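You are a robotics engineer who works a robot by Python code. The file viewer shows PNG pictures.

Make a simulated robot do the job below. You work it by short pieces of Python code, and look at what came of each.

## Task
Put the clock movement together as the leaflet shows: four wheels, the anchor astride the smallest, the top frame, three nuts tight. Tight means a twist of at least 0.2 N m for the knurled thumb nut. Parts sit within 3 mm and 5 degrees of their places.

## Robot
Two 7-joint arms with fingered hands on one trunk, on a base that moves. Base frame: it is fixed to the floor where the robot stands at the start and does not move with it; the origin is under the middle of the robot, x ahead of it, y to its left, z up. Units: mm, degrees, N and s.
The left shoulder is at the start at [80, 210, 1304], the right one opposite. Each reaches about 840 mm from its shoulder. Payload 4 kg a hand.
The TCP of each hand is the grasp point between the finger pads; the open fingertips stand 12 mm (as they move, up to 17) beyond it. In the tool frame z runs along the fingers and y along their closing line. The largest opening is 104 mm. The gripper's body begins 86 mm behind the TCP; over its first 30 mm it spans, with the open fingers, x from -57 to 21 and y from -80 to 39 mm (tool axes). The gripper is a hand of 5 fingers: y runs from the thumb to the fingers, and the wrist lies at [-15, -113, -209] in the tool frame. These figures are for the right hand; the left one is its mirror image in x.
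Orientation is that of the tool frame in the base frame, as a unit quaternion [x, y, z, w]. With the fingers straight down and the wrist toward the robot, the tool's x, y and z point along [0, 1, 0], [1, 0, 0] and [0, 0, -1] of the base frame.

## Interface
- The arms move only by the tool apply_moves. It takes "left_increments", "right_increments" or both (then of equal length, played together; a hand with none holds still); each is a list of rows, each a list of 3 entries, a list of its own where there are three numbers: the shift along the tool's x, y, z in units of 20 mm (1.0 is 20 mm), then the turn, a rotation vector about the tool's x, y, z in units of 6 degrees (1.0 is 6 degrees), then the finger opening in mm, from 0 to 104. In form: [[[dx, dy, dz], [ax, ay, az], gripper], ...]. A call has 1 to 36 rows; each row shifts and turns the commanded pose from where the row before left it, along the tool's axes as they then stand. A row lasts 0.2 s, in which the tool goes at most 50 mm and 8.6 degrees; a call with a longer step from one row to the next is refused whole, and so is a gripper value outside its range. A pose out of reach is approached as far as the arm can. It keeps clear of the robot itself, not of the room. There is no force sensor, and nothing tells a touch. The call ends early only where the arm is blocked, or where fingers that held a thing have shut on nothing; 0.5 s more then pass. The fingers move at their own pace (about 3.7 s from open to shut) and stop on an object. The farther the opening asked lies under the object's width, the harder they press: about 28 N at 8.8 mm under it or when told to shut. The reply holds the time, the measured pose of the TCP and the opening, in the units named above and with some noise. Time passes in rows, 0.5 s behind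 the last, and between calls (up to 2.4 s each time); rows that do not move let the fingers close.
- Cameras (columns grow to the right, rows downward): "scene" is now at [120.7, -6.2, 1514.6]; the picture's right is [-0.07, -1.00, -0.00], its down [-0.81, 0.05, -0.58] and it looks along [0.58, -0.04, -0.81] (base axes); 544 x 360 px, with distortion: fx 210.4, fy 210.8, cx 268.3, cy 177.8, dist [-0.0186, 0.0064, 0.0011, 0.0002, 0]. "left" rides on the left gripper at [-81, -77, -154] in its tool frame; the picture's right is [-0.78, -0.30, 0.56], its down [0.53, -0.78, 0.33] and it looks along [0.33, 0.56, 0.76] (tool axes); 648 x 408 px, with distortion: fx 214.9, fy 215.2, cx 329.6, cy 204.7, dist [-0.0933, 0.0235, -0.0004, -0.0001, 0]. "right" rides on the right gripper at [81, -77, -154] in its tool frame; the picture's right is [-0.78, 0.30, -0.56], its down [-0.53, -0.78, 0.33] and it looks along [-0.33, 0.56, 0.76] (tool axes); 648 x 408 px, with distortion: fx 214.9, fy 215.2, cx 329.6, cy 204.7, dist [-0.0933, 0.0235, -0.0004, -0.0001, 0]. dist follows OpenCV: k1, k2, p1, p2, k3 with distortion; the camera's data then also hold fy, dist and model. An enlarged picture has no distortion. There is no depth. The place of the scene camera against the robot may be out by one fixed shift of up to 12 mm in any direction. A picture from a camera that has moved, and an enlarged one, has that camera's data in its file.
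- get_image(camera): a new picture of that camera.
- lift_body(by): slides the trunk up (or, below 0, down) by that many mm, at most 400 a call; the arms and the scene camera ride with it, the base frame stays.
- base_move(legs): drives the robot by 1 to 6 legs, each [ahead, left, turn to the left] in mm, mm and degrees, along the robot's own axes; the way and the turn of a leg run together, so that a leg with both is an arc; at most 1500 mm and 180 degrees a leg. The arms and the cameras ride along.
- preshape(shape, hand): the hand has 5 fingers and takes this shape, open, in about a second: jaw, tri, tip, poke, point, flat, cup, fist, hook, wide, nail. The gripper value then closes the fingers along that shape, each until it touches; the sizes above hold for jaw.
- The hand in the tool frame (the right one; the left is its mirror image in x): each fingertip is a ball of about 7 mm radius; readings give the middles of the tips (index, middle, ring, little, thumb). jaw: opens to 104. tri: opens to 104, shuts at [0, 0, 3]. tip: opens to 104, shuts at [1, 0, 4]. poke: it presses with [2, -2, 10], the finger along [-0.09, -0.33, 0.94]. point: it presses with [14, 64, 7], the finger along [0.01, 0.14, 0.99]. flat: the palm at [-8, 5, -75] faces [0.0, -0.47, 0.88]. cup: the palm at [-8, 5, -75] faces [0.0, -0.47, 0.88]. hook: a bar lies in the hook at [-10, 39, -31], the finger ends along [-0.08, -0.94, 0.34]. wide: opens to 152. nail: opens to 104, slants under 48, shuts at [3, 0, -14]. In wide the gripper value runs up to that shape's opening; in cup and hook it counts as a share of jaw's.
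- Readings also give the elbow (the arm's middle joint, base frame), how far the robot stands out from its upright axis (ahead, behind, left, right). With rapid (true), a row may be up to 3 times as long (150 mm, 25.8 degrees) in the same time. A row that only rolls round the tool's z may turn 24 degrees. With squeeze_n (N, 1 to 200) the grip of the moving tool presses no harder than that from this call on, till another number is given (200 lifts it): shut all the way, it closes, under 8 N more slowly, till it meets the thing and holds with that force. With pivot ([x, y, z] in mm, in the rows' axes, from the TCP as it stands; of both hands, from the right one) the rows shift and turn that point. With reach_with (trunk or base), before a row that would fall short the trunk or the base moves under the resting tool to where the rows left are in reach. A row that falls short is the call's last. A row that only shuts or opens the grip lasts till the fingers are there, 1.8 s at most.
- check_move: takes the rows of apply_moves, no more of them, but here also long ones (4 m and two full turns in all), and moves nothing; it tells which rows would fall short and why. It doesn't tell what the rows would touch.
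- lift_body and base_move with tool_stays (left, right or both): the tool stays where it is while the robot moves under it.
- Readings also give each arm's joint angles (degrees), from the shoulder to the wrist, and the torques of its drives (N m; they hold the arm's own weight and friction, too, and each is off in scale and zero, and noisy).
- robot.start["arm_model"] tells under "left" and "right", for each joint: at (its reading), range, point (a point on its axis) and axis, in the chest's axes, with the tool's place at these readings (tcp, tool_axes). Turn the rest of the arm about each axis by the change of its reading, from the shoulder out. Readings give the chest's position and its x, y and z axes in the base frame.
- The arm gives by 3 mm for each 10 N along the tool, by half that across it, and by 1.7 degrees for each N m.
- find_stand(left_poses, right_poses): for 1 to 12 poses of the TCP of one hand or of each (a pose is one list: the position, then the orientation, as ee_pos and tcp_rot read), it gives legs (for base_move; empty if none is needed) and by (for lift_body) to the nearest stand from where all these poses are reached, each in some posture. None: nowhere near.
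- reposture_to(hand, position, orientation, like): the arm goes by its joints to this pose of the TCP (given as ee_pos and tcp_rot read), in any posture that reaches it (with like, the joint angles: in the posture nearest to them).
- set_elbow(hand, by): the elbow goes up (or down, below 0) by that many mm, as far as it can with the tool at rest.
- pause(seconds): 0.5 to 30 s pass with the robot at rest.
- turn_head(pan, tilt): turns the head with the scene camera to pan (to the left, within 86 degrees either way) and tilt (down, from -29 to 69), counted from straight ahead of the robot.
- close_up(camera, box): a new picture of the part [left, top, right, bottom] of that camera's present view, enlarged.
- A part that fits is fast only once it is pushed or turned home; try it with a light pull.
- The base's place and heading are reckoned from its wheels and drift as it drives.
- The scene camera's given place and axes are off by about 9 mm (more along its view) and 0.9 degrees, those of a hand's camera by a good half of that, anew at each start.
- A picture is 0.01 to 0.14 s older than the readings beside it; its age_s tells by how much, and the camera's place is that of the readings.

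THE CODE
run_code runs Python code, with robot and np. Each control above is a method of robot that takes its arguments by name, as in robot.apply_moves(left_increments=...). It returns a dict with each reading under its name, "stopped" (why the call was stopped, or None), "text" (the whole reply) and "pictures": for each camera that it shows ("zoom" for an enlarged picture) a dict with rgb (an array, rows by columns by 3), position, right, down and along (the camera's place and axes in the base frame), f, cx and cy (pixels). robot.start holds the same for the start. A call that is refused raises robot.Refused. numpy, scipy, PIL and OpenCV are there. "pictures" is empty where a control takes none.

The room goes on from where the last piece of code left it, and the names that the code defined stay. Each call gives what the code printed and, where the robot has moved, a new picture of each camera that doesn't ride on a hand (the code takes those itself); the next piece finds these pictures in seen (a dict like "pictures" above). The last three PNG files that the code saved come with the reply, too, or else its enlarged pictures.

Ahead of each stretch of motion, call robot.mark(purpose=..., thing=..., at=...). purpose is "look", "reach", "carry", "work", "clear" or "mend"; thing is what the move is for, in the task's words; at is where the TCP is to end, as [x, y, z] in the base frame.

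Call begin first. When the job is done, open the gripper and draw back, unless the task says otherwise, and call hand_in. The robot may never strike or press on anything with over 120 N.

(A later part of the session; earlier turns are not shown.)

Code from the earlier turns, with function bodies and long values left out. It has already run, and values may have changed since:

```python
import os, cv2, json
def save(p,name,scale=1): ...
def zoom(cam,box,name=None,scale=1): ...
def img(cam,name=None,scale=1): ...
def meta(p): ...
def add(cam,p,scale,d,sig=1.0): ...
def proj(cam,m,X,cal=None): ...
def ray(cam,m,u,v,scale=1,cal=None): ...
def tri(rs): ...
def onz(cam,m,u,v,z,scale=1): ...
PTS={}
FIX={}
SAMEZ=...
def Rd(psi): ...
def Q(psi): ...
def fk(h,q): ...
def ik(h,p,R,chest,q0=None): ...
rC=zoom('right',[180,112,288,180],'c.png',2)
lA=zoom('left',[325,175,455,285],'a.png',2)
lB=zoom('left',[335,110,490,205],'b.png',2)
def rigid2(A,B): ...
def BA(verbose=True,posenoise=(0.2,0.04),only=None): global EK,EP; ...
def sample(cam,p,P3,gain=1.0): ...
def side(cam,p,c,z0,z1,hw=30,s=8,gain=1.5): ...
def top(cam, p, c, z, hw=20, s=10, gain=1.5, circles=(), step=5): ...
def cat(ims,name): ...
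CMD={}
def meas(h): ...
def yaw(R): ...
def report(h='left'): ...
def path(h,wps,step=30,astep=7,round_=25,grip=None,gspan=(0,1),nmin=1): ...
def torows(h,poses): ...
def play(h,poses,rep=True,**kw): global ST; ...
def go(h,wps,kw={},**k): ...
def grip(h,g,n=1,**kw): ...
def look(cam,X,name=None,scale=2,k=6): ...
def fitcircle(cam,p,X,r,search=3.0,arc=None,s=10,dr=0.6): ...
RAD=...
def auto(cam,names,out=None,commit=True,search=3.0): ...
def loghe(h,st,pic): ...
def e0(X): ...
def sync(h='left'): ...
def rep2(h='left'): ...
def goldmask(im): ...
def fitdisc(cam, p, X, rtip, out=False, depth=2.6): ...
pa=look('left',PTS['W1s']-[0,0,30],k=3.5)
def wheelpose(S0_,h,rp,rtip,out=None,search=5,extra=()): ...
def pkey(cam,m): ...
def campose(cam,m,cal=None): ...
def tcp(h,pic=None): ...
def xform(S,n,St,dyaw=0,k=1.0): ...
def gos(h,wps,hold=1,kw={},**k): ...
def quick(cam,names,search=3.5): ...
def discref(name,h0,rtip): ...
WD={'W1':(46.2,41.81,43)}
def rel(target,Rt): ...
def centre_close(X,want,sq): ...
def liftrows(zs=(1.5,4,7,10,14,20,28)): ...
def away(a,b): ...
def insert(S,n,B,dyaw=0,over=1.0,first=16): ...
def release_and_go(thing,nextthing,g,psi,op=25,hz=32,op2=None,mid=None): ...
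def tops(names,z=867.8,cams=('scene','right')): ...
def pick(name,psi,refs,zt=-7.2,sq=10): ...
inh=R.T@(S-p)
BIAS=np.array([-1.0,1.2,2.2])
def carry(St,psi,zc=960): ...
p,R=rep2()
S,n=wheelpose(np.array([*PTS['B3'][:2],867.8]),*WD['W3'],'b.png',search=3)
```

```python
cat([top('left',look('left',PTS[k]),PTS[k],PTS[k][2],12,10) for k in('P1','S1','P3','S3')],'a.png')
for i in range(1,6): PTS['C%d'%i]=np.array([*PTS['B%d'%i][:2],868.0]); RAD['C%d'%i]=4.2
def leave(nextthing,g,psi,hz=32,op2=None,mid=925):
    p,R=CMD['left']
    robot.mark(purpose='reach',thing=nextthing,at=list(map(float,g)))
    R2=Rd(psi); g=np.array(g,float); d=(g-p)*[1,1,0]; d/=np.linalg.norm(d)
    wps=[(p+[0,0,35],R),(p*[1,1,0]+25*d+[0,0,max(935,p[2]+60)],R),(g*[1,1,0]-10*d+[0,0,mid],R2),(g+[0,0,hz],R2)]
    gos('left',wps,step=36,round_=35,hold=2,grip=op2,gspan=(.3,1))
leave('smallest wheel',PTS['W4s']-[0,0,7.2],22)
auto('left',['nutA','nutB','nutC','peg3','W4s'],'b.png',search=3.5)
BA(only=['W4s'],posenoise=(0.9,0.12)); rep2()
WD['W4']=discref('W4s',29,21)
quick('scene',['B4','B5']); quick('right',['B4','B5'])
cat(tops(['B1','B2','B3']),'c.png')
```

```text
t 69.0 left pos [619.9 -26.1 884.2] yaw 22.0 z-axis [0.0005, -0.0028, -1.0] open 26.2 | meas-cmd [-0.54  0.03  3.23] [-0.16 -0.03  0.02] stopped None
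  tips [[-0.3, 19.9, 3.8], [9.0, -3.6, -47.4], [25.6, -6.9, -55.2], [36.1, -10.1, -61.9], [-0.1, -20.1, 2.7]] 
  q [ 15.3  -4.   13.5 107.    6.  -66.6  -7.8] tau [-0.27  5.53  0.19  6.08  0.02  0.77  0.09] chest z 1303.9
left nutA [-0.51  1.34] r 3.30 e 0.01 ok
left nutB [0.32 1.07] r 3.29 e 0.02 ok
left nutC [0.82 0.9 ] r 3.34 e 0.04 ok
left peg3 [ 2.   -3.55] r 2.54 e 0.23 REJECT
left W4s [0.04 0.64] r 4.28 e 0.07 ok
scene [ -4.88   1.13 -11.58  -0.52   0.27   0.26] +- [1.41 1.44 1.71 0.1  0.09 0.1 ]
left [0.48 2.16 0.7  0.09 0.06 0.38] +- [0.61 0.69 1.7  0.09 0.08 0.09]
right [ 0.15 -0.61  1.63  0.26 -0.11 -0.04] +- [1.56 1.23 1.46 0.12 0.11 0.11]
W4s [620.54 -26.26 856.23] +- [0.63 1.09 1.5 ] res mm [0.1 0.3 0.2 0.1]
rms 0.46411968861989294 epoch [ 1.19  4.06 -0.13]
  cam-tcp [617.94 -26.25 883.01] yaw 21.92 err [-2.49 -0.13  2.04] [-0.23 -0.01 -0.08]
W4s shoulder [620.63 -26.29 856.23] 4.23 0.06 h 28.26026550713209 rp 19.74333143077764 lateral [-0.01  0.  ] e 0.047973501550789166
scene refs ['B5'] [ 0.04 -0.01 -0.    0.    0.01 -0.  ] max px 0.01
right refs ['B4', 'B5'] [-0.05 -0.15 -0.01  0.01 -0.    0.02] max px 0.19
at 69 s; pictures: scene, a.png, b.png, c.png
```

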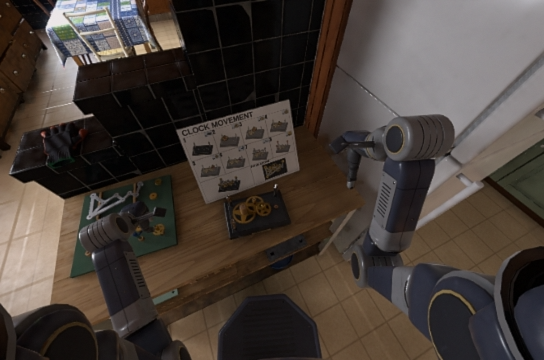

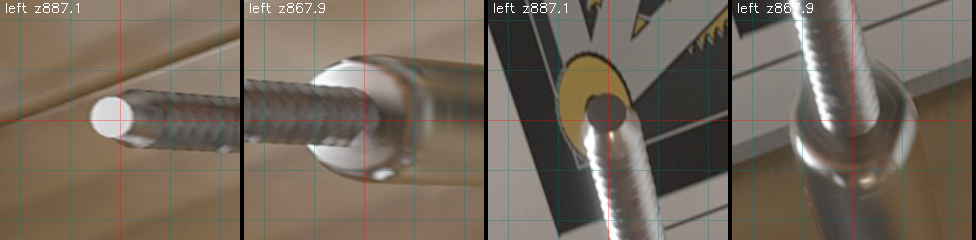

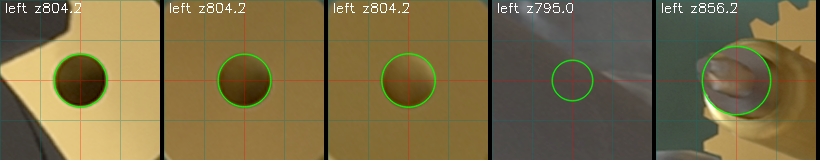

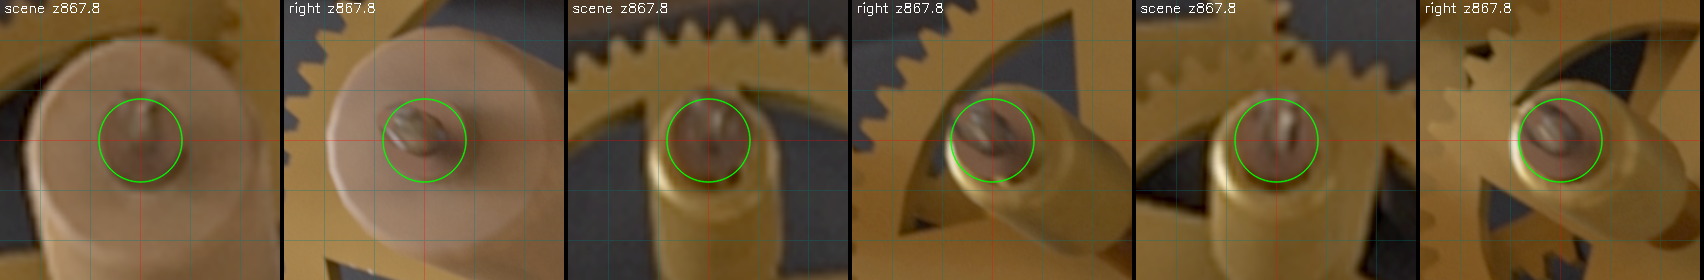

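```python
def pick(name,psi,refs,zt=-7.2,sq=10,X=None,op=None,want=(-0.2,-0.5),k=.6,above=18):
    X=PTS[name] if X is None else X
    g=X+[0,0,zt]-Rd(psi)@[*want,0]; err=(tcp('left')[0]-CMD['left'][0])*k
    gos('left',[(g+[0,0,above]-err,Rd(psi)),(g-err,Rd(psi))],step=9,round_=5,hold=1,grip=op,kw=dict(rep=False))
    quick('left',refs); p,R=rep2(); a=R.T@(X-p); print('axis in tool',a)
    assert np.linalg.norm(a-[*want,zt])<4
    centre_close(X,[*want,zt],sq)
pick('W4s',22,['nutA','nutB','nutC','W4s'])
quick('left',['nutA','nutB','nutC']); p,R=rep2()
S,n=wheelpose(PTS['W4s'],*WD['W4'],'b.png',search=2); inh=R.T@(S-p); print(inh,R.T@n)
refpic=look('left',S-[0,0,20],'a.png',k=5)
```

```text
left refs ['nutB', 'nutC', 'W4s'] [-0.92  2.02 -0.75  0.    0.02  0.04] max px 1.05
  cam-tcp [621.62 -24.77 850.07] yaw 21.91 err [-0.81  1.04  2.26] [-0.15 -0.05 -0.09]
axis in tool [-1.   -1.56 -6.16]
t 72.2 left pos [621.2 -26.8 849.9] yaw 22.0 z-axis [0.0005, -0.0028, -1.0] open 8.4 | meas-cmd [-0.55  0.14  3.13] [-0.16 -0.03  0.02] stopped None
  tips [[-1.5, 9.2, 4.5], [7.9, -3.6, -51.8], [25.6, -7.3, -60.3], [36.4, -8.8, -66.4], [0.5, -12.2, 3.3]] 
  q [ 15.   -5.2  13.1 101.4   6.1 -59.7  -7.8] tau [-0.48  4.74 -0.42  6.64  0.17  0.93  0.08] chest z 1303.9
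left refs ['nutB', 'nutC'] [ 0.18 -0.3   0.17  0.    0.01 -0.  ] max px 0.22
  cam-tcp [621.13 -25.84 848.78] yaw 21.95 err [-0.62  1.11  2.01] [-0.22 -0.   -0.05]
shoulder fit [619.43 -26.63 856.23] 4.26 0.06 disc fit [620.14 -26.55 827.97] 19.86 0.1
shoulder [619.64 -26.12 855.43] tilt deg [-1.55  0.48] res 0.04125879903513052 lower shoulder [621.02 -26.55 804.45] tip [621.26 -26.62 795.46]
[ 0.27 -1.5  -6.65] [ 0.01 -0.02 -1.  ]
at 72 s; pictures: scene, b.png, a.png
```

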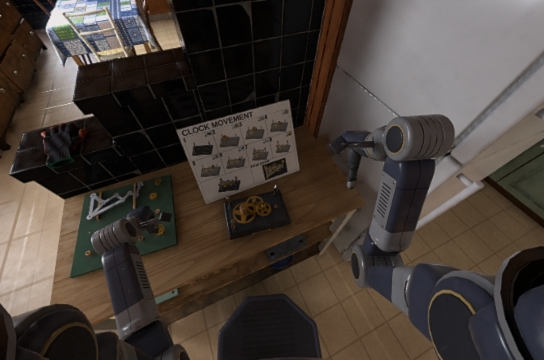

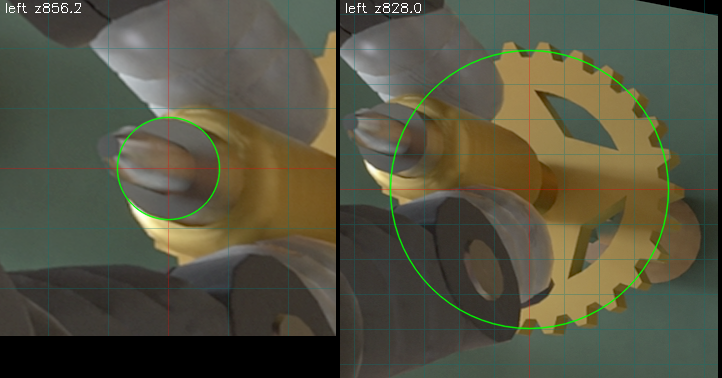

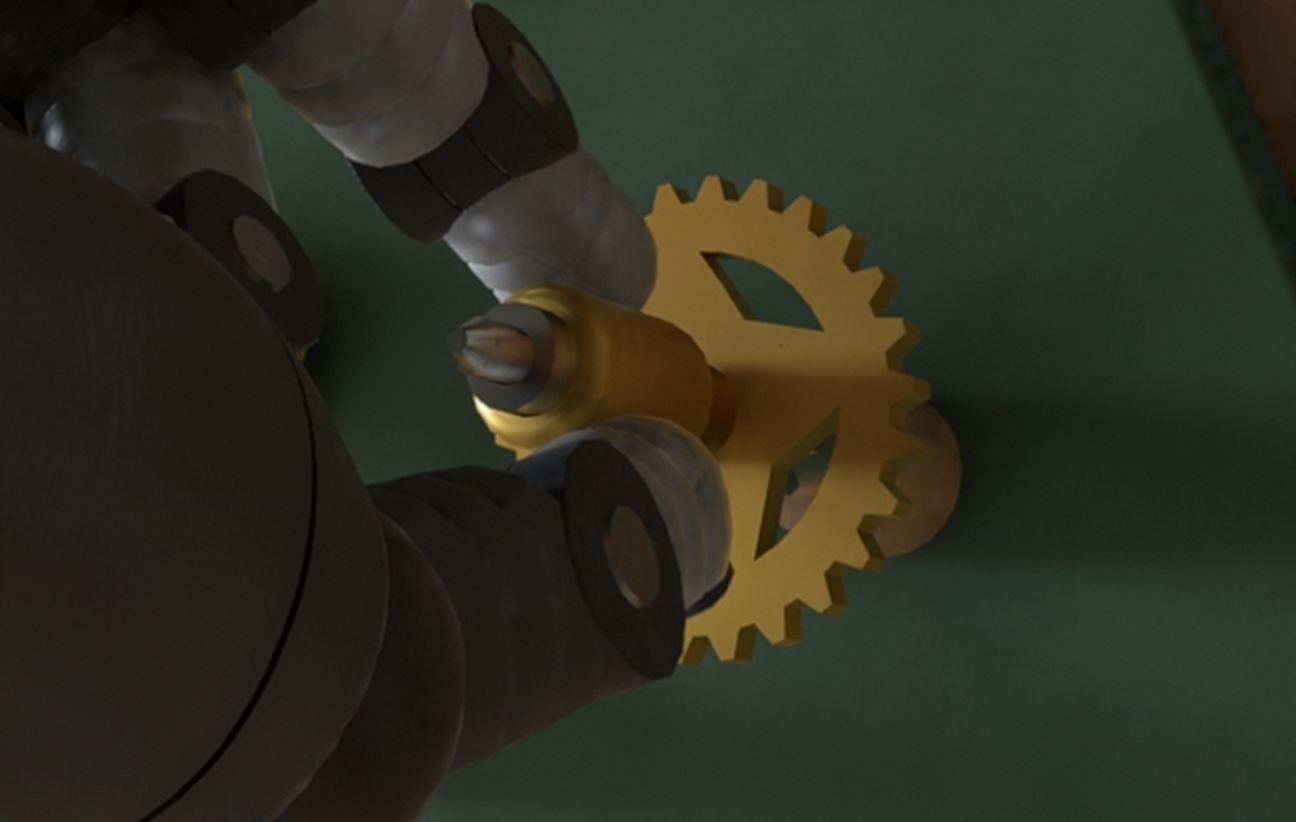

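```python
inh=R.T@(np.array([619.43,-26.63,856.23])-p); nin=R.T@np.array([-1.2/52,-.3/52,1]); print(inh,nin)
for k in('P1','P2','P3'): PTS[k+'t']=np.array([*PTS[k][:2],887.9]); RAD[k+'t']=2.1
BIAS=np.array([-0.3,0.8,2.2])
robot.mark(purpose='carry',thing='smallest wheel',at=[*PTS['B4'][:2],860])
carry(PTS['B4']+2.5*away('B4','B3')+[0,0,51.7+20],18)
quick('left',['B5','P1t','P3t','C3']); p,R=rep2(); print('expected',p+R@inh,np.degrees(R@nin)[:2])
S,n=wheelpose(p+R@inh,*WD['W4'],'b.png',search=3); print(R.T@(S-p),R.T@n,PTS['B4'])
pb=look('left',S-[0,0,20],'a.png',k=5)
```

```text
[-0.13 -1.89 -7.45] [-0.   -0.02 -1.  ]
27 rows
t 77.8 left pos [ 707.2 -411.1  879.9] yaw 18.2 z-axis [0.0004, -0.0028, -1.0] open 6.1 | meas-cmd [-0.48  1.36  1.55] [-0.16 -0.03  0.23] stopped None
  tips [[-1.0, 9.6, 5.0], [9.0, -1.8, -58.6], [25.0, -4.2, -66.7], [36.6, -5.9, -69.8], [0.4, -13.9, 3.4]] 
  q [-28.2  23.8 -18.1  76.9 -25.6 -82.3  63. ] tau [-0.35 10.66  0.24  5.71 -0.78  0.51  0.1 ] chest z 1303.2
left refs ['B5', 'P1t'] [ 0.01  0.58 -0.28 -0.04 -0.01 -0.03] max px 0.07
  cam-tcp [ 705.36 -410.82  880.21] yaw 18.25 err [-2.31  1.64  1.86] [-0.12 -0.01  0.25]
expected [ 703.61 -411.52  887.66] [-1.36 -0.35]
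shoulder fit [ 703.89 -411.34  887.66] 4.18 0.07 disc fit [ 702.86 -411.89  859.4 ] 20.12 0.22
shoulder [ 700.7  -418.    897.36] tilt deg [ 1.61 -3.28] res 0.10665185825014944 lower shoulder [ 699.26 -415.09  846.46] tip [ 699.01 -414.57  837.48]
[ -5.39  -6.69 -17.13] [-0.06  0.01 -1.  ] [ 703.53 -410.99  816.3 ]
at 78 s; pictures: scene, b.png, a.png
```

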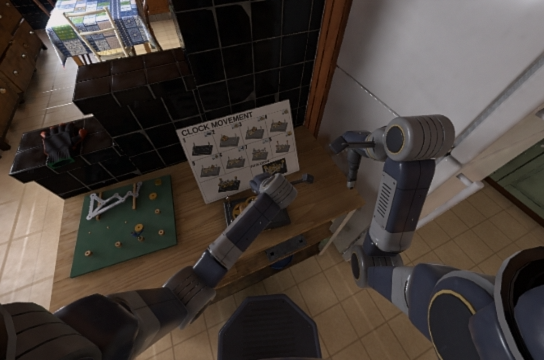

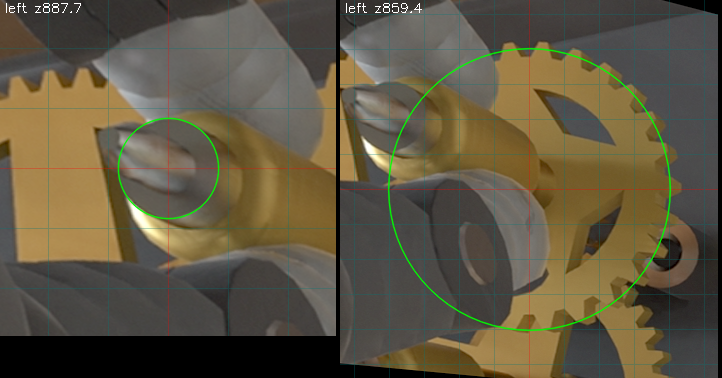

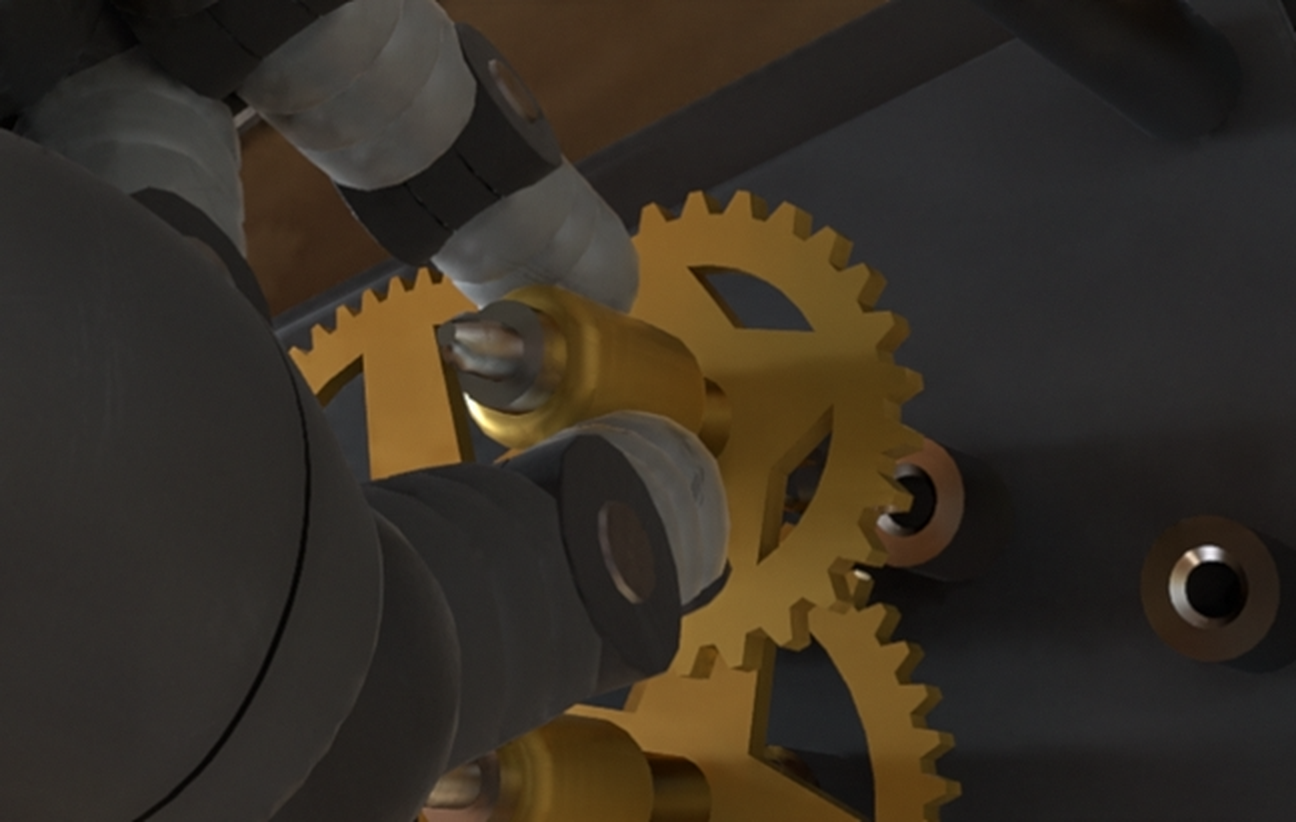

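```python
insert(np.array([703.89+1.0,-411.34-.3,887.66]),np.array([.015,.008,1]),'B4',first=17,over=0.8)
quick('left',['B5','P1t','P3t','C3']); p,R=rep2(); print('expected',p+R@inh)
def shoulder(k,out=None,search=3):
    pic=look('left',PTS[k]); X,r_,e=fitcircle('left',pic,PTS[k],4.2,search,dr=.4); print(k,'off',(X-PTS[k])[:2],round(r_,2),round(e,2))
    if out: cat([top('left',pic,PTS[k],X[2],14,12,circles=[4.2])],out)
    return X
X=shoulder('C4','b.png')
pb=look('left',PTS['C4']-[0,0,20],'a.png',k=4)
```

```text
t 80.2 left pos [ 708.8 -412.2  861.8] yaw 18.2 z-axis [0.0104, -0.0026, -0.9999] open 6.0 | meas-cmd [ 2.41 -0.43  3.9 ] [-0.47  0.    0.23] stopped None
  tips [[-1.3, 8.5, 3.1], [9.0, -1.8, -58.6], [25.0, -4.2, -66.7], [36.6, -5.9, -69.8], [0.4, -13.9, 3.4]] 
  q [-28.4  22.9 -18.4  74.  -26.6 -78.9  65.3] tau [-0.63  9.81 -0.23  4.52 -0.39  0.34  0.1 ] chest z 1303.7
left refs ['B5', 'P1t', 'P3t'] [ 0.33 -0.16  0.33  0.01 -0.05  0.  ] max px 0.37
  cam-tcp [ 705.84 -411.32  860.76] yaw 18.27 err [-0.55  0.45  2.86] [-0.42 -0.    0.27]
expected [ 704.01 -412.02  868.19]
C4 off [ 0.76 -1.08] 4.25 0.07
at 80 s; pictures: scene, b.png, a.png
```

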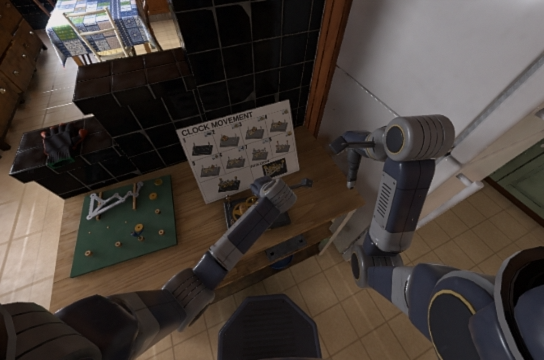

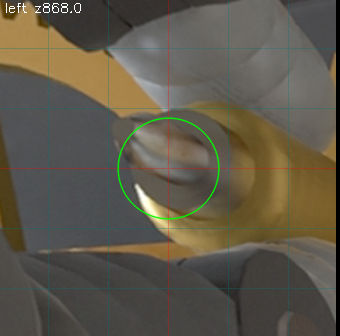

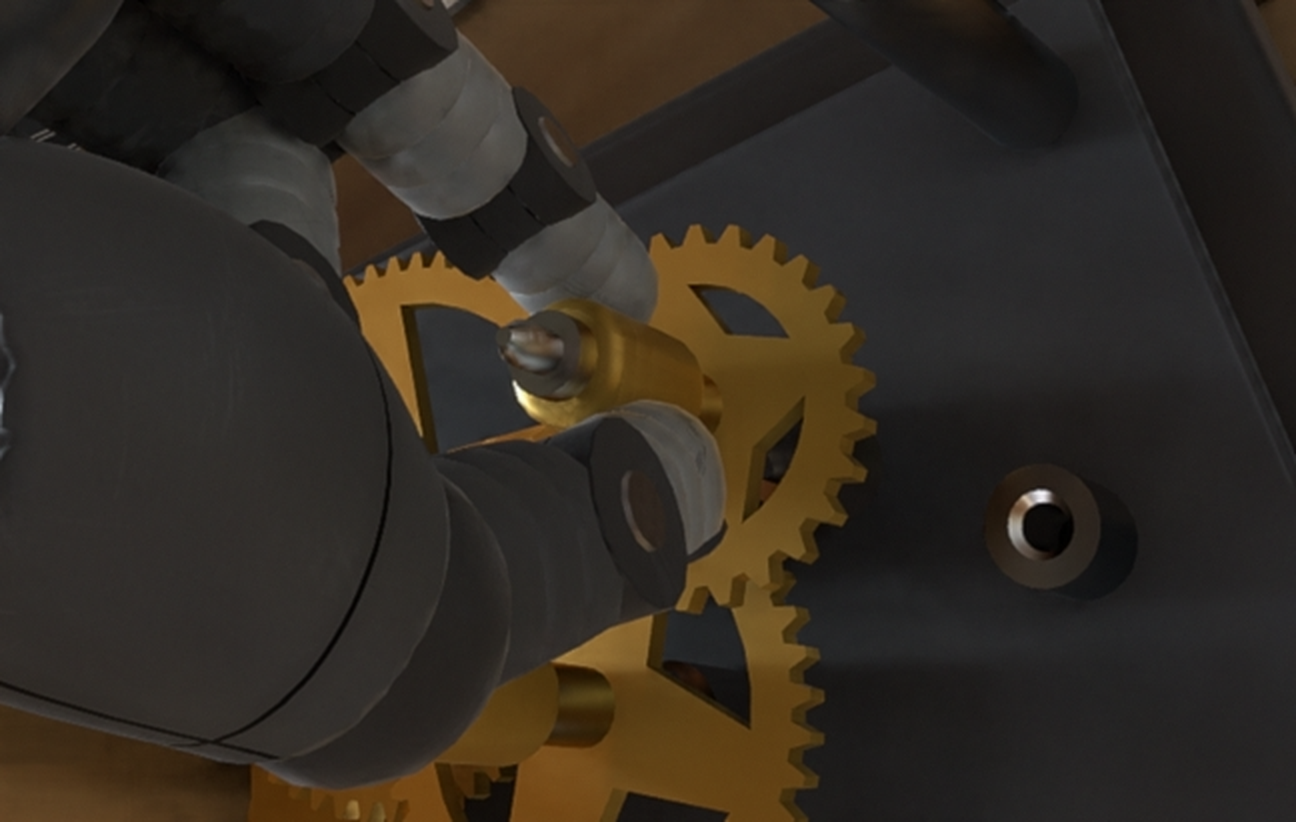

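```python
p,R=CMD['left']
robot.mark(purpose='clear',thing='smallest wheel',at=(p+[0,0,50]).tolist())
grip('left',24)
quick('left',['B5','P1t','P3t','C3']); rep2(); shoulder('C4')
src=np.array([(469,304),(411,512),(917,478),(555,452),(683,450),(726,536),(800,509),(849,568)],float)
dst=np.array([PTS[k][:2] for k in('P2','P1','P3','B1','B2','B3','B4','B5')])
H,_=cv2.findHomography((dst-PTS['B5'][:2]),(src+.5)/2-.5); print(abs(cv2.perspectiveTransform((dst-PTS['B5'][:2])[None],H)[0]*2+.5-src).max())
b_,a_=np.meshgrid(np.arange(50,-50,-1/7),np.arange(50,-50,-1/7)); uv=cv2.perspectiveTransform(np.stack([a_,b_],-1),H).astype(np.float32)
im=cv2.remap(rC['rgb'].astype(np.uint8),uv[...,0],uv[...,1],cv2.INTER_CUBIC); im=(255*(im/255)**.6).astype(np.uint8)
d=PTS['B4']-PTS['B5']; tdir=np.degrees(np.arctan2(d[1],d[0])); print('B5->B4',tdir,np.hypot(*d[:2]))
for s_ in(-50,50): cv2.line(im,(350,350),(int(350-210*np.sin(np.radians(tdir+s_))),int(350-210*np.cos(np.radians(tdir+s_)))),(255,0,0),1)
quick('scene',['nutA','nutB','peg3'])
cat([im,top('left',lB,PTS['Ans'],828.5,32,10),top('left',pa,PTS['Ans'],828.5,32,10)],'a.png')
cat([top('left',lA,PTS['Ans'],828.5,32,10),top('scene',look('scene',PTS['Ans']),PTS['Ans'],828.5,32,10)],'b.png')
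for psi in (-50,-40,-30):
    c0=CMD['left']; g=PTS['Ans']
    rows=torows('left',[(c0[0]+[0,0,70],c0[1],24),(g+[0,0,65],Rd(psi),24),(g-[0,0,7],Rd(psi),24),(g+[0,0,100],Rd(psi),24)])
    print(psi,robot.check_move(left_increments=rows)['text'])
```

```text
t 81.7 left pos [ 707.9 -410.3  859.4] yaw 18.2 z-axis [0.0088, -0.0014, -1.0] open 21.0 | meas-cmd [1.51 1.47 1.5 ] [-0.41  0.1   0.23] stopped None
  tips [[0.0, 18.1, 5.2], [8.7, -4.3, -48.9], [25.1, -6.6, -57.7], [36.0, -8.0, -63.0], [0.0, -20.3, 3.4]] 
  q [-28.4  22.9 -18.4  73.9 -26.5 -78.8  65.3] tau [-0.51 10.65  0.23  5.43 -0.74  0.41  0.08] chest z 1303.6
left refs ['B5', 'P1t', 'P3t'] [-0.98  0.16  0.16 -0.   -0.03 -0.07] max px 0.13
  cam-tcp [ 705.72 -411.58  859.05] yaw 18.28 err [-0.67  0.19  1.15] [-0.37  0.18  0.28]
C4 off [ 0.17 -0.08] 4.23 0.04
0.5257625451277477
B5->B4 66.79959544772107 31.969988481699826
scene refs ['nutA', 'nutB', 'peg3'] [-0.04 -0.01  0.1   0.01 -0.   -0.02] max px 0.33
-50 every row is in reach
left fingertips at the last pose, as now bent (base frame): [[615.0, 27.0, 952.0], [606.0, 50.0, 1006.0], [617.0, 63.0, 1014.0], [625.0, 71.0, 1020.0], [589.0, 57.0, 954.0]]
-40 every row is in reach
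left fingertips at the last pose, as now bent (base frame): [[617.0, 29.0, 952.0], [604.0, 50.0, 1006.0], [613.0, 65.0, 1014.0], [619.0, 74.0, 1020.0], [587.0, 54.0, 954.0]]
-30 every row is in reach
left fingertips at the last pose, as now bent (base frame): [[619.0, 32.0, 952.0], [603.0, 50.0, 1006.0], [609.0, 67.0, 1014.0], [613.0, 77.0, 1020.0], [585.0, 51.0, 954.0]]
at 82 s; pictures: scene, a.png, b.png
```

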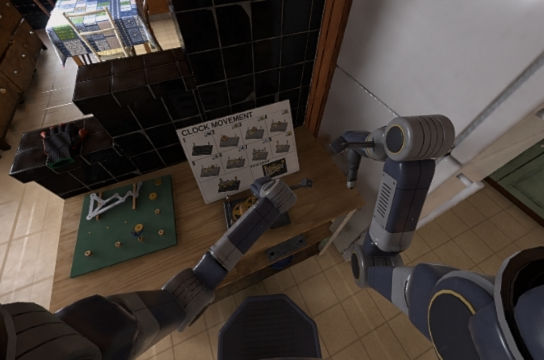

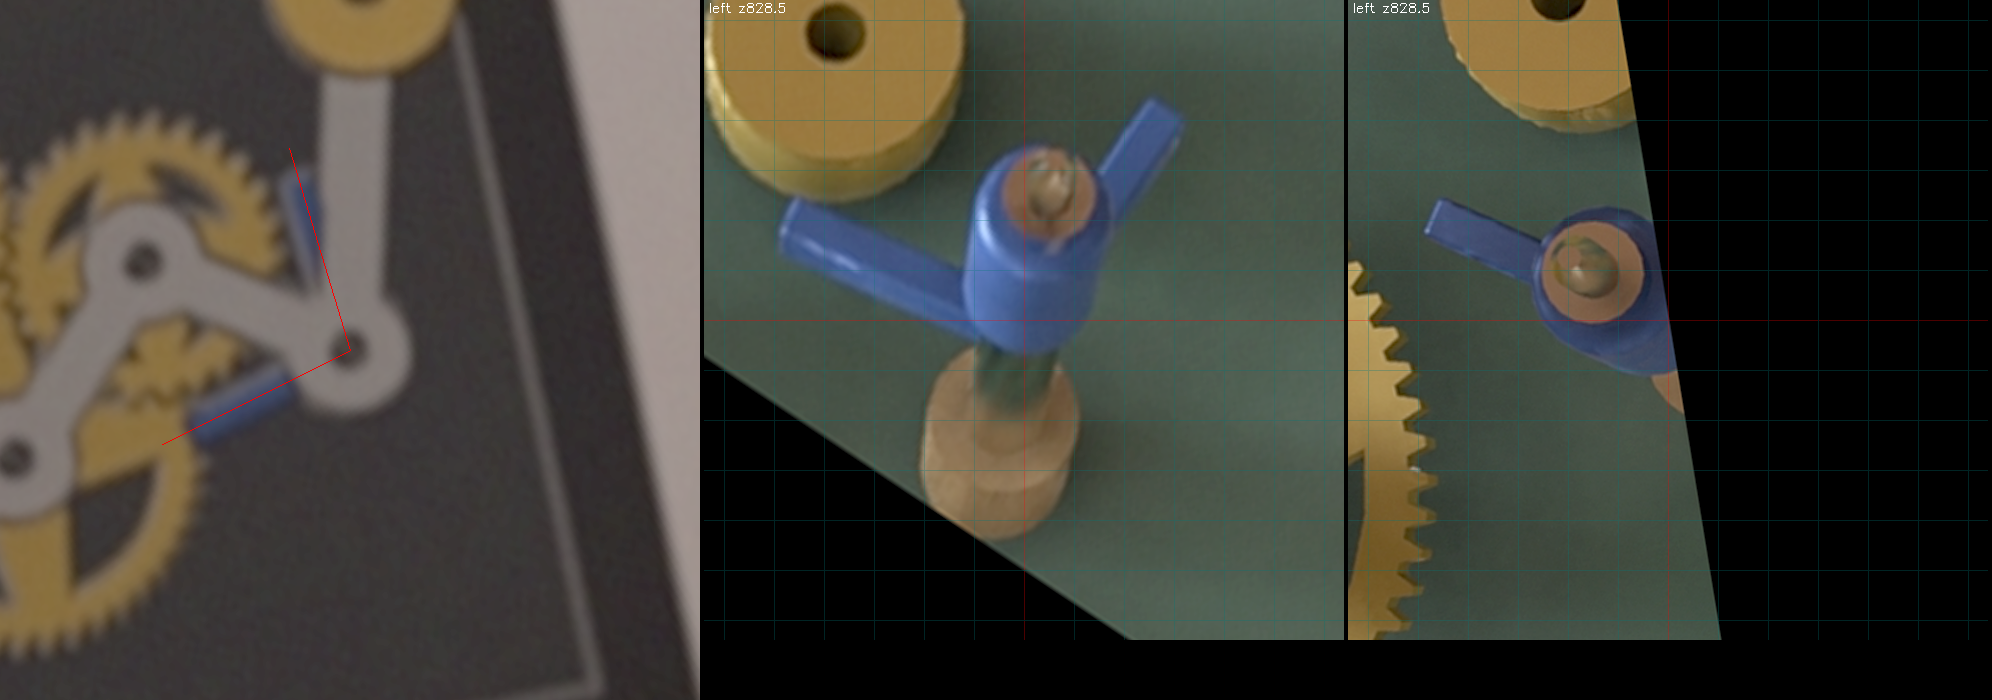

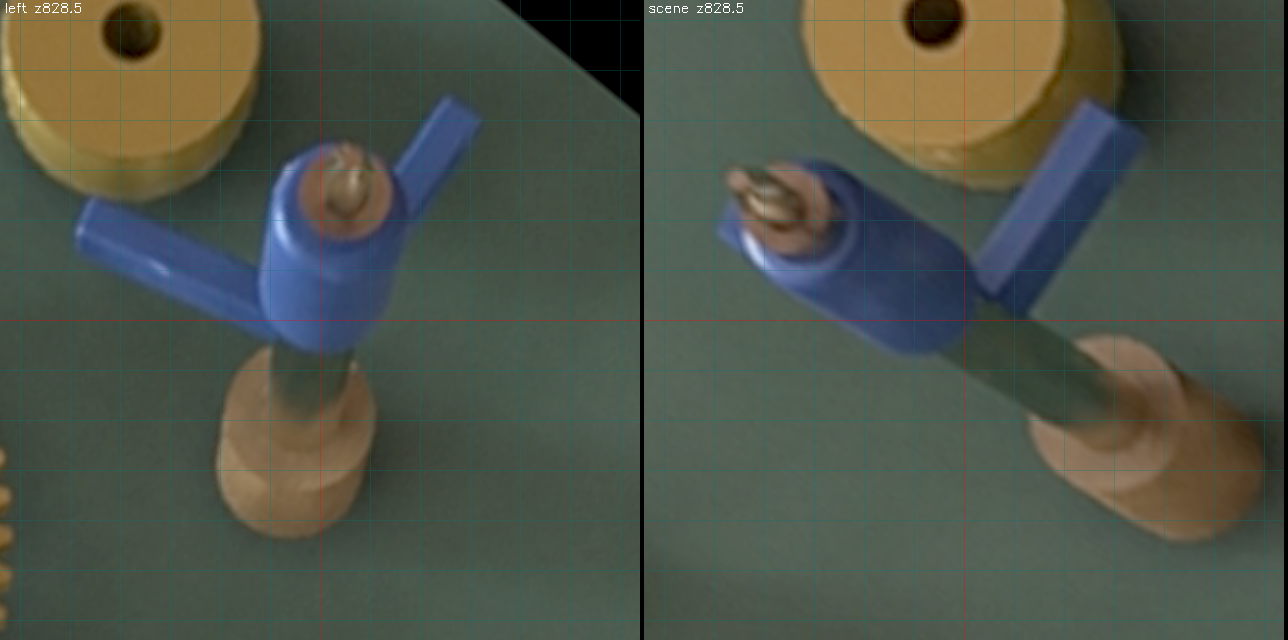

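```python
p,R=tcp('left'); pic=look('left',p+R@[0,25,-25],k=2.5)
# finger outline in its own plane, for clearances
yy,zz=np.meshgrid(np.arange(-70,80,.2),np.arange(-90,20,.2)); im=sample('left',pic,p+np.stack([np.full(yy.shape,-11.),yy,zz],-1)@R.T,2.0)
for y in range(-70,80,10): cv2.line(im,((y+70)*5,0),((y+70)*5,550),(0,160,160),1); cv2.putText(im,str(y),((y+70)*5+2,545),0,.4,(255,255,255))
for z in range(-90,20,10): cv2.line(im,(0,(z+90)*5),(750,(z+90)*5),(0,160,160),1); cv2.putText(im,str(z),(2,(z+90)*5-2),0,.4,(255,255,255))
cat([im],'a.png')
leave('anchor',PTS['Ans']-[0,0,7.2],-23.7)
auto('left',['nutA','nutB','nutC','Ans'],search=3.5)
BA(only=['Ans'],posenoise=(0.9,0.12)); rep2()
quick('scene',['B5']); quick('right',['B5'])
cat(tops(['B2','B3','B4']),'c.png'); look('left',PTS['Ans'],'b.png',k=3);
```

```text
t 86.6 left pos [602.1  42.4 882.3] yaw -23.7 z-axis [-0.0001, -0.0072, -1.0] open 21.0 | meas-cmd [0.08 1.58 1.28] [-0.41  0.    0.03] stopped None
  tips [[0.0, 18.1, 5.2], [9.4, -4.2, -47.4], [25.3, -7.4, -54.5], [36.9, -8.2, -62.7], [0.0, -20.3, 3.4]] 
  q [ 33.7  16.7  23.8  86.6  30.2 -95.2 -76.7] tau [-0.81  8.27 -1.12  5.62  0.9   0.14  0.11] chest z 1304.4
left nutA [-0.49 -0.19] r 3.28 e 0.02 ok
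left nutB [ 3.6  -3.25] r 3.21 e 0.18 REJECT
left nutC [3.29 0.2 ] r 3.09 e 0.24 REJECT
left Ans [-0.48 -0.16] r 4.23 e 0.03 ok
scene [ -4.99   1.17 -11.48  -0.52   0.27   0.25] +- [1.32 1.43 1.55 0.1  0.09 0.1 ]
left [0.41 2.2  0.85 0.09 0.06 0.38] +- [0.58 0.68 1.31 0.08 0.08 0.09]
right [ 0.02 -0.66  1.68  0.26 -0.11 -0.05] +- [1.44 1.17 1.29 0.12 0.1  0.11]
Ans [602.    40.93 856.1 ] +- [0.5  0.81 1.19] res mm [0.1 0.2 0.1 0.1 0.1 0.1 0.  0.  0.  0. ]
rms 0.4622275324301722 epoch [ 1.24  4.06 -0.13]
  cam-tcp [600.62  41.87 881.33] yaw -23.72 err [-1.4   1.05  0.31] [-0.33  0.04 -0.02]
scene refs ['B5'] [ 0.03 -0.   -0.    0.    0.01 -0.  ] max px 0.01
right refs ['B5'] [-0.01 -0.16 -0.    0.01 -0.    0.01] max px 0.03
at 87 s; pictures: scene, a.png, c.png, b.png
```

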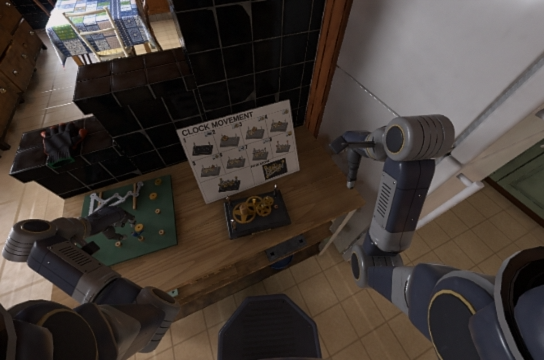

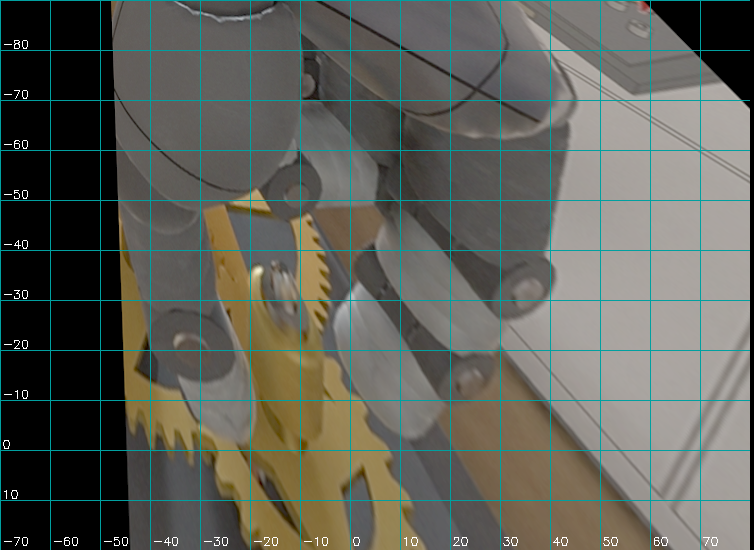

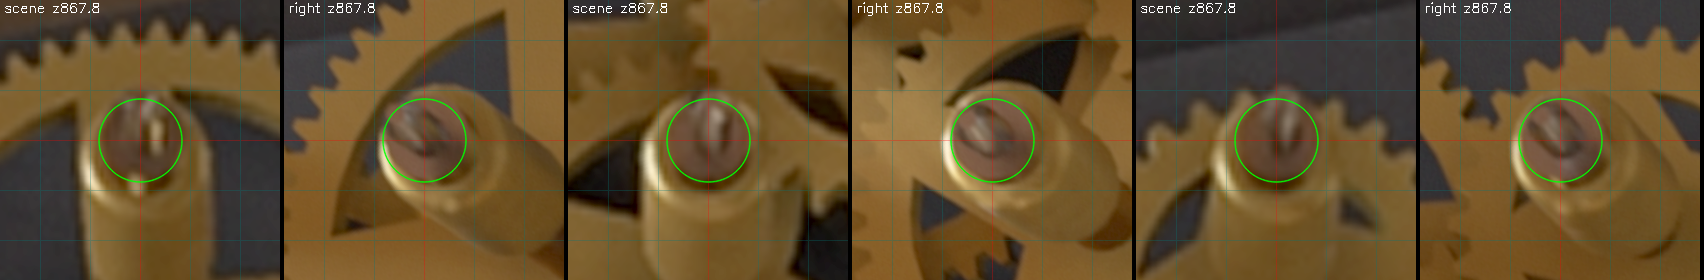

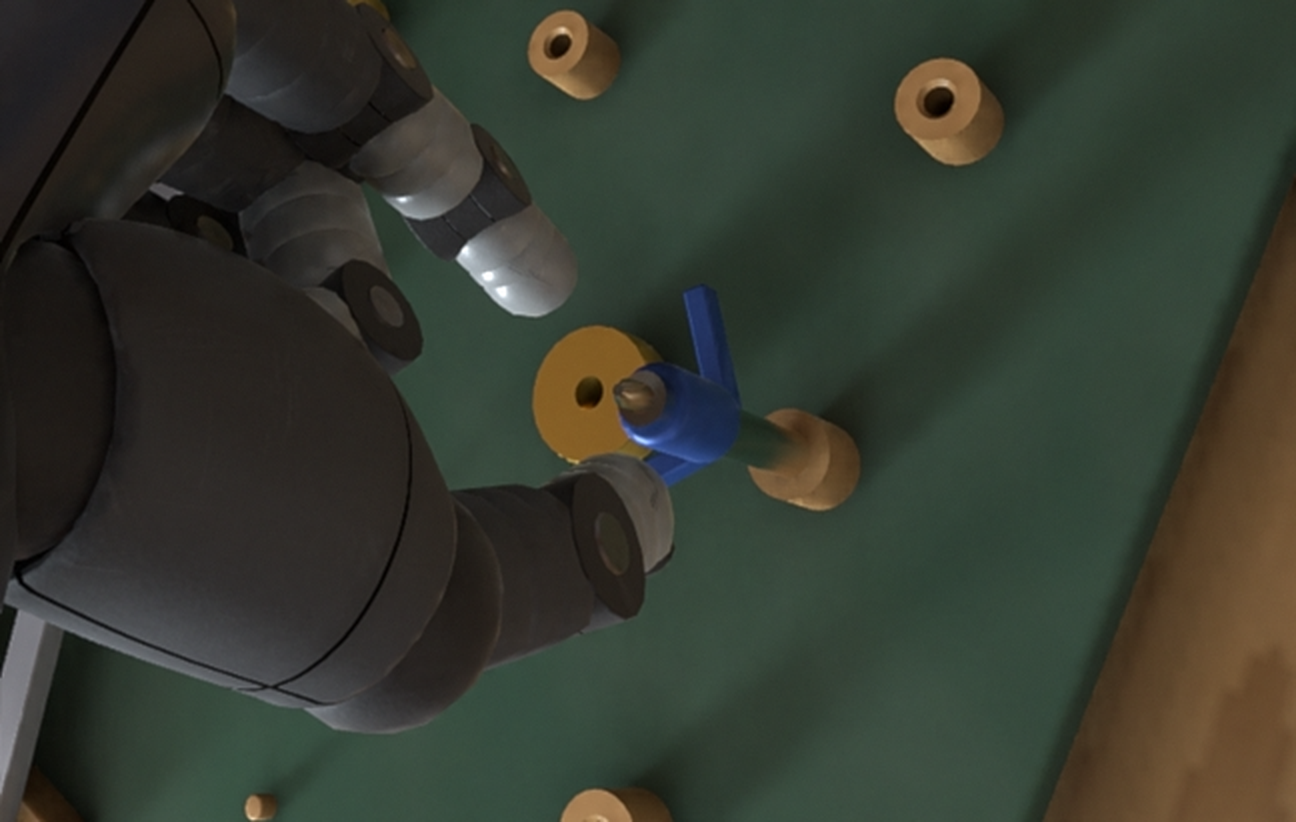

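```python
for i in range(1,5): PTS['K%d'%i]=np.array([*PTS['W%ds'%i][:2],804.9]); RAD['K%d'%i]=8.0
auto('left',['K1','K2','K4'],search=2); auto('scene',['K1','K2','K4','nutA'],search=2)
SAMEZ.append(['K1','K2','K4'])
for k in('K1','K2','K4'): FIX[k]=(PTS[k].copy(),0.5)
BA(only=['K1','K2','K4','Ans'],posenoise=(0.9,0.12))
pick('Ans',-23.7,['nutA','K2','K4','K1','Ans'])
quick('left',['nutA','K2','K4','K1']); p,R=rep2()
S=shoulder('Ans'); inh=R.T@(S-p); print(inh)
refpic=look('left',S-[0,0,20],'a.png',k=4.5)
cat([top('left',refpic,PTS['Ans'],828.5,32,12),side('left',refpic,PTS['Ans'],785,870,20)],'b.png')
```

```text
left K1 [-0.33 -0.32] r 8.00 e 0.02 ok
left K2 [-0.72  0.06] r 7.99 e 0.02 ok
left K4 [-0.05 -0.17] r 7.99 e 0.02 ok
scene K1 [-0.4  -0.58] r 8.02 e 0.03 ok
scene K2 [-0.63 -0.38] r 8.01 e 0.03 ok
scene K4 [ 0.01 -0.75] r 8.03 e 0.04 ok
scene nutA [-0.01 -0.1 ] r 3.23 e 0.03 ok
scene [ -5.15   1.08 -11.65  -0.51   0.28   0.26] +- [1.14 1.36 1.29 0.09 0.09 0.09]
left [0.2  2.09 0.61 0.1  0.05 0.39] +- [0.5  0.53 0.66 0.08 0.08 0.08]
right [ 0.04 -0.78  1.41  0.26 -0.11 -0.04] +- [1.16 1.08 1.06 0.11 0.1  0.11]
Ans [602.04  40.95 856.5 ] +- [0.34 0.31 0.56] res mm [0.1 0.2 0.1 0.1 0.1 0.1 0.  0.  0.  0. ]
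K1 [586.41 114.45 804.84] +- [0.31 0.32 0.3 ] res mm [0. 0.]
K2 [704.6    7.61 804.83] +- [0.34 0.32 0.3 ] res mm [0.  0.1]
K4 [620.76 -26.37 804.84] +- [0.31 0.31 0.3 ] res mm [0.  0.1]
rms 0.4566657195149499 epoch [ 1.16  4.12 -0.13]
left refs ['K2', 'K4', 'K1', 'Ans'] [-0.25  0.64 -0.44  0.02 -0.03  0.  ] max px 0.28
  cam-tcp [601.4   39.23 849.44] yaw -23.78 err [-2.03 -1.07  0.38] [-0.39  0.07 -0.09]
axis in tool [ 1.78 -0.1  -7.07]
t 89.6 left pos [605.5  41.4 849.4] yaw -23.7 z-axis [-0.0001, -0.0072, -1.0] open 5.7 | meas-cmd [ 0.9  -0.55  0.48] [-0.41  0.    0.03] stopped None
  tips [[-1.8, 9.8, 5.2], [10.0, -2.9, -51.5], [25.4, -7.0, -59.3], [36.2, -7.4, -64.5], [-0.2, -12.8, 2.8]] 
  q [ 33.6  15.5  23.8  81.5  30.6 -89.8 -79.8] tau [-0.35  8.67 -0.5   5.86  0.81  0.09  0.09] chest z 1304.4
left refs ['K2', 'K4', 'K1'] [-0.56  1.26 -0.66 -0.07 -0.03  0.01] max px 0.09
  cam-tcp [602.67  41.65 848.63] yaw -23.73 err [-1.93 -0.29 -0.29] [-0.37  0.05 -0.03]
Ans off [0.28 1.07] 4.25 0.04
[ 0.14 -0.45 -7.87]
at 90 s; pictures: scene, a.png, b.png
```

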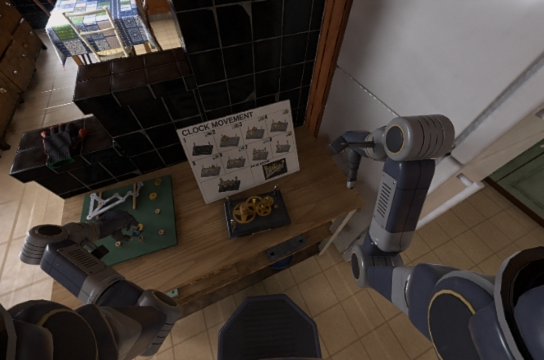

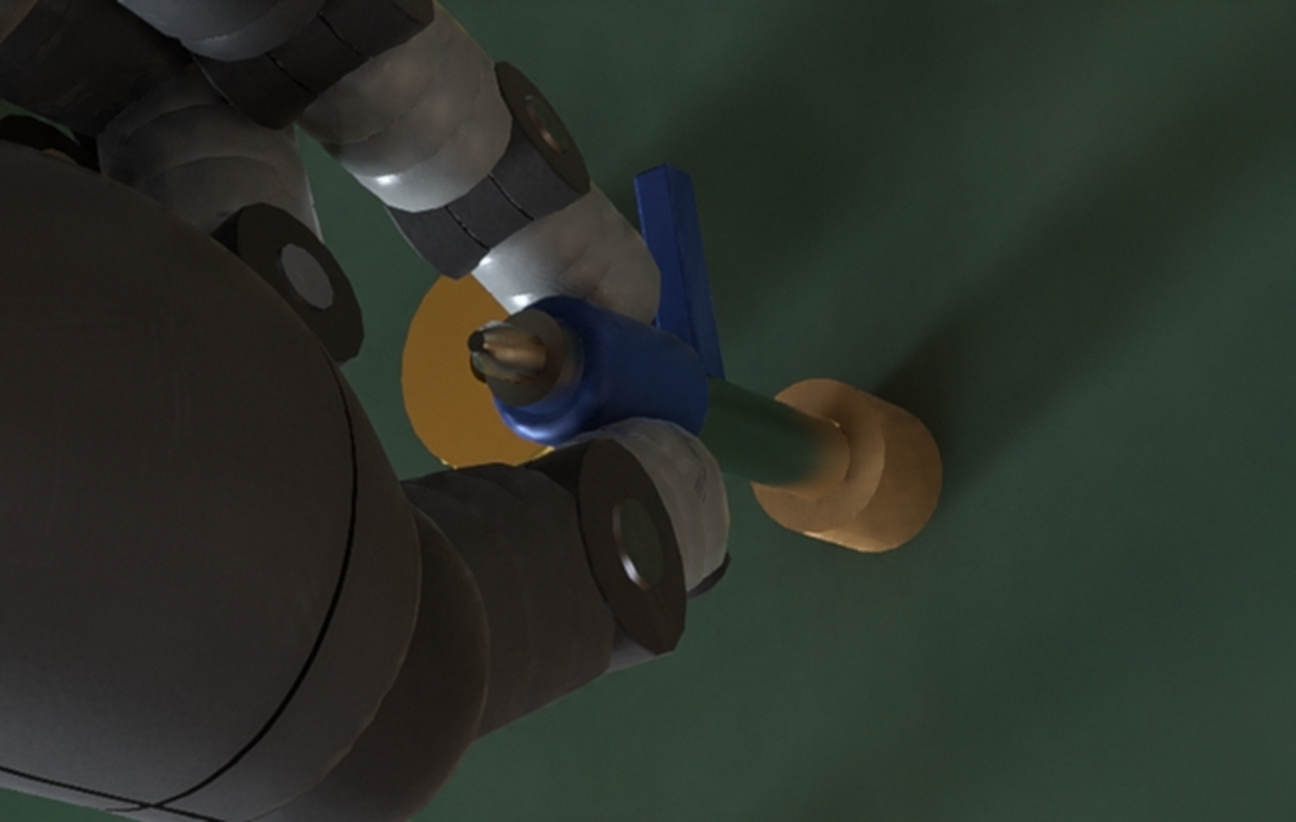

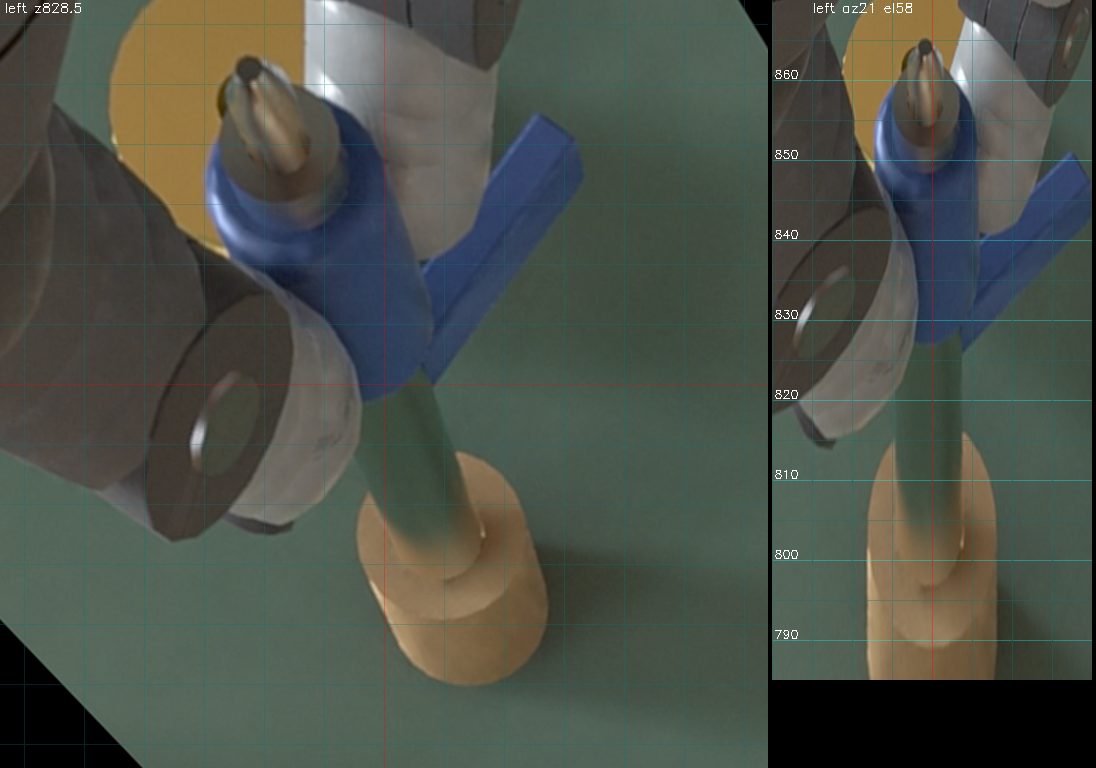

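```python
for i in range(1,6): PTS['C%d'%i]=PTS['B%d'%i]+[0,0,51.7]
for k in('P1','P2','P3'): PTS[k+'t']=np.array([*PTS[k][:2],PTS['B1'][2]+71.7])
print(PTS['C5'],PTS['S1'],PTS['P1t'])
BIAS=np.array([-1.0,1.0,2.0])
robot.mark(purpose='carry',thing='anchor',at=[*PTS['B5'][:2],860])
carry(PTS['B5']+1.5*away('B5','B4')+[0,0,51.7+20],27.1)
quick('left',['B5','P1t','P3t','C3','C4']); p,R=rep2(); PTS['tmp']=p+R@inh; print('expected',PTS['tmp'])
S=shoulder('tmp'); pb=look('left',S-[0,0,25],'a.png',k=4.5)
cat([top('left',pb,S,S[2]-27.7,32,12),side('left',pb,S,800,900,20)],'b.png')
```

```text
[ 690.9  -440.14  868.34] [ 615.5  -289.55  868.28] [ 615.47 -289.56  888.32]
30 rows
t 96.3 left pos [ 694.3 -442.   880.7] yaw 27.3 z-axis [-0.0007, -0.0089, -1.0] open 4.9 | meas-cmd [2.53 0.43 2.23] [-0.51  0.04  0.23] stopped None
  tips [[-1.9, 8.9, 5.4], [9.2, -2.4, -58.8], [25.7, -3.9, -65.8], [36.7, -4.9, -70.3], [-0.8, -13.1, 3.6]] 
  q [-35.7  28.9 -16.9  69.9 -27.5 -88.8  76.2] tau [ 0.   11.17  0.12  5.75 -0.83  0.23  0.02] chest z 1303.4
left refs ['B5', 'P3t', 'C4'] [ 0.35  0.69 -0.87 -0.05  0.01 -0.07] max px 1.12
  cam-tcp [ 693.61 -442.49  880.04] yaw 27.26 err [ 1.84 -0.05  1.57] [-0.54  0.19  0.16]
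expected [ 693.17 -442.5   887.92]
tmp off [ 0.3  -0.29] 4.23 0.08
at 96 s; pictures: scene, a.png, b.png
```

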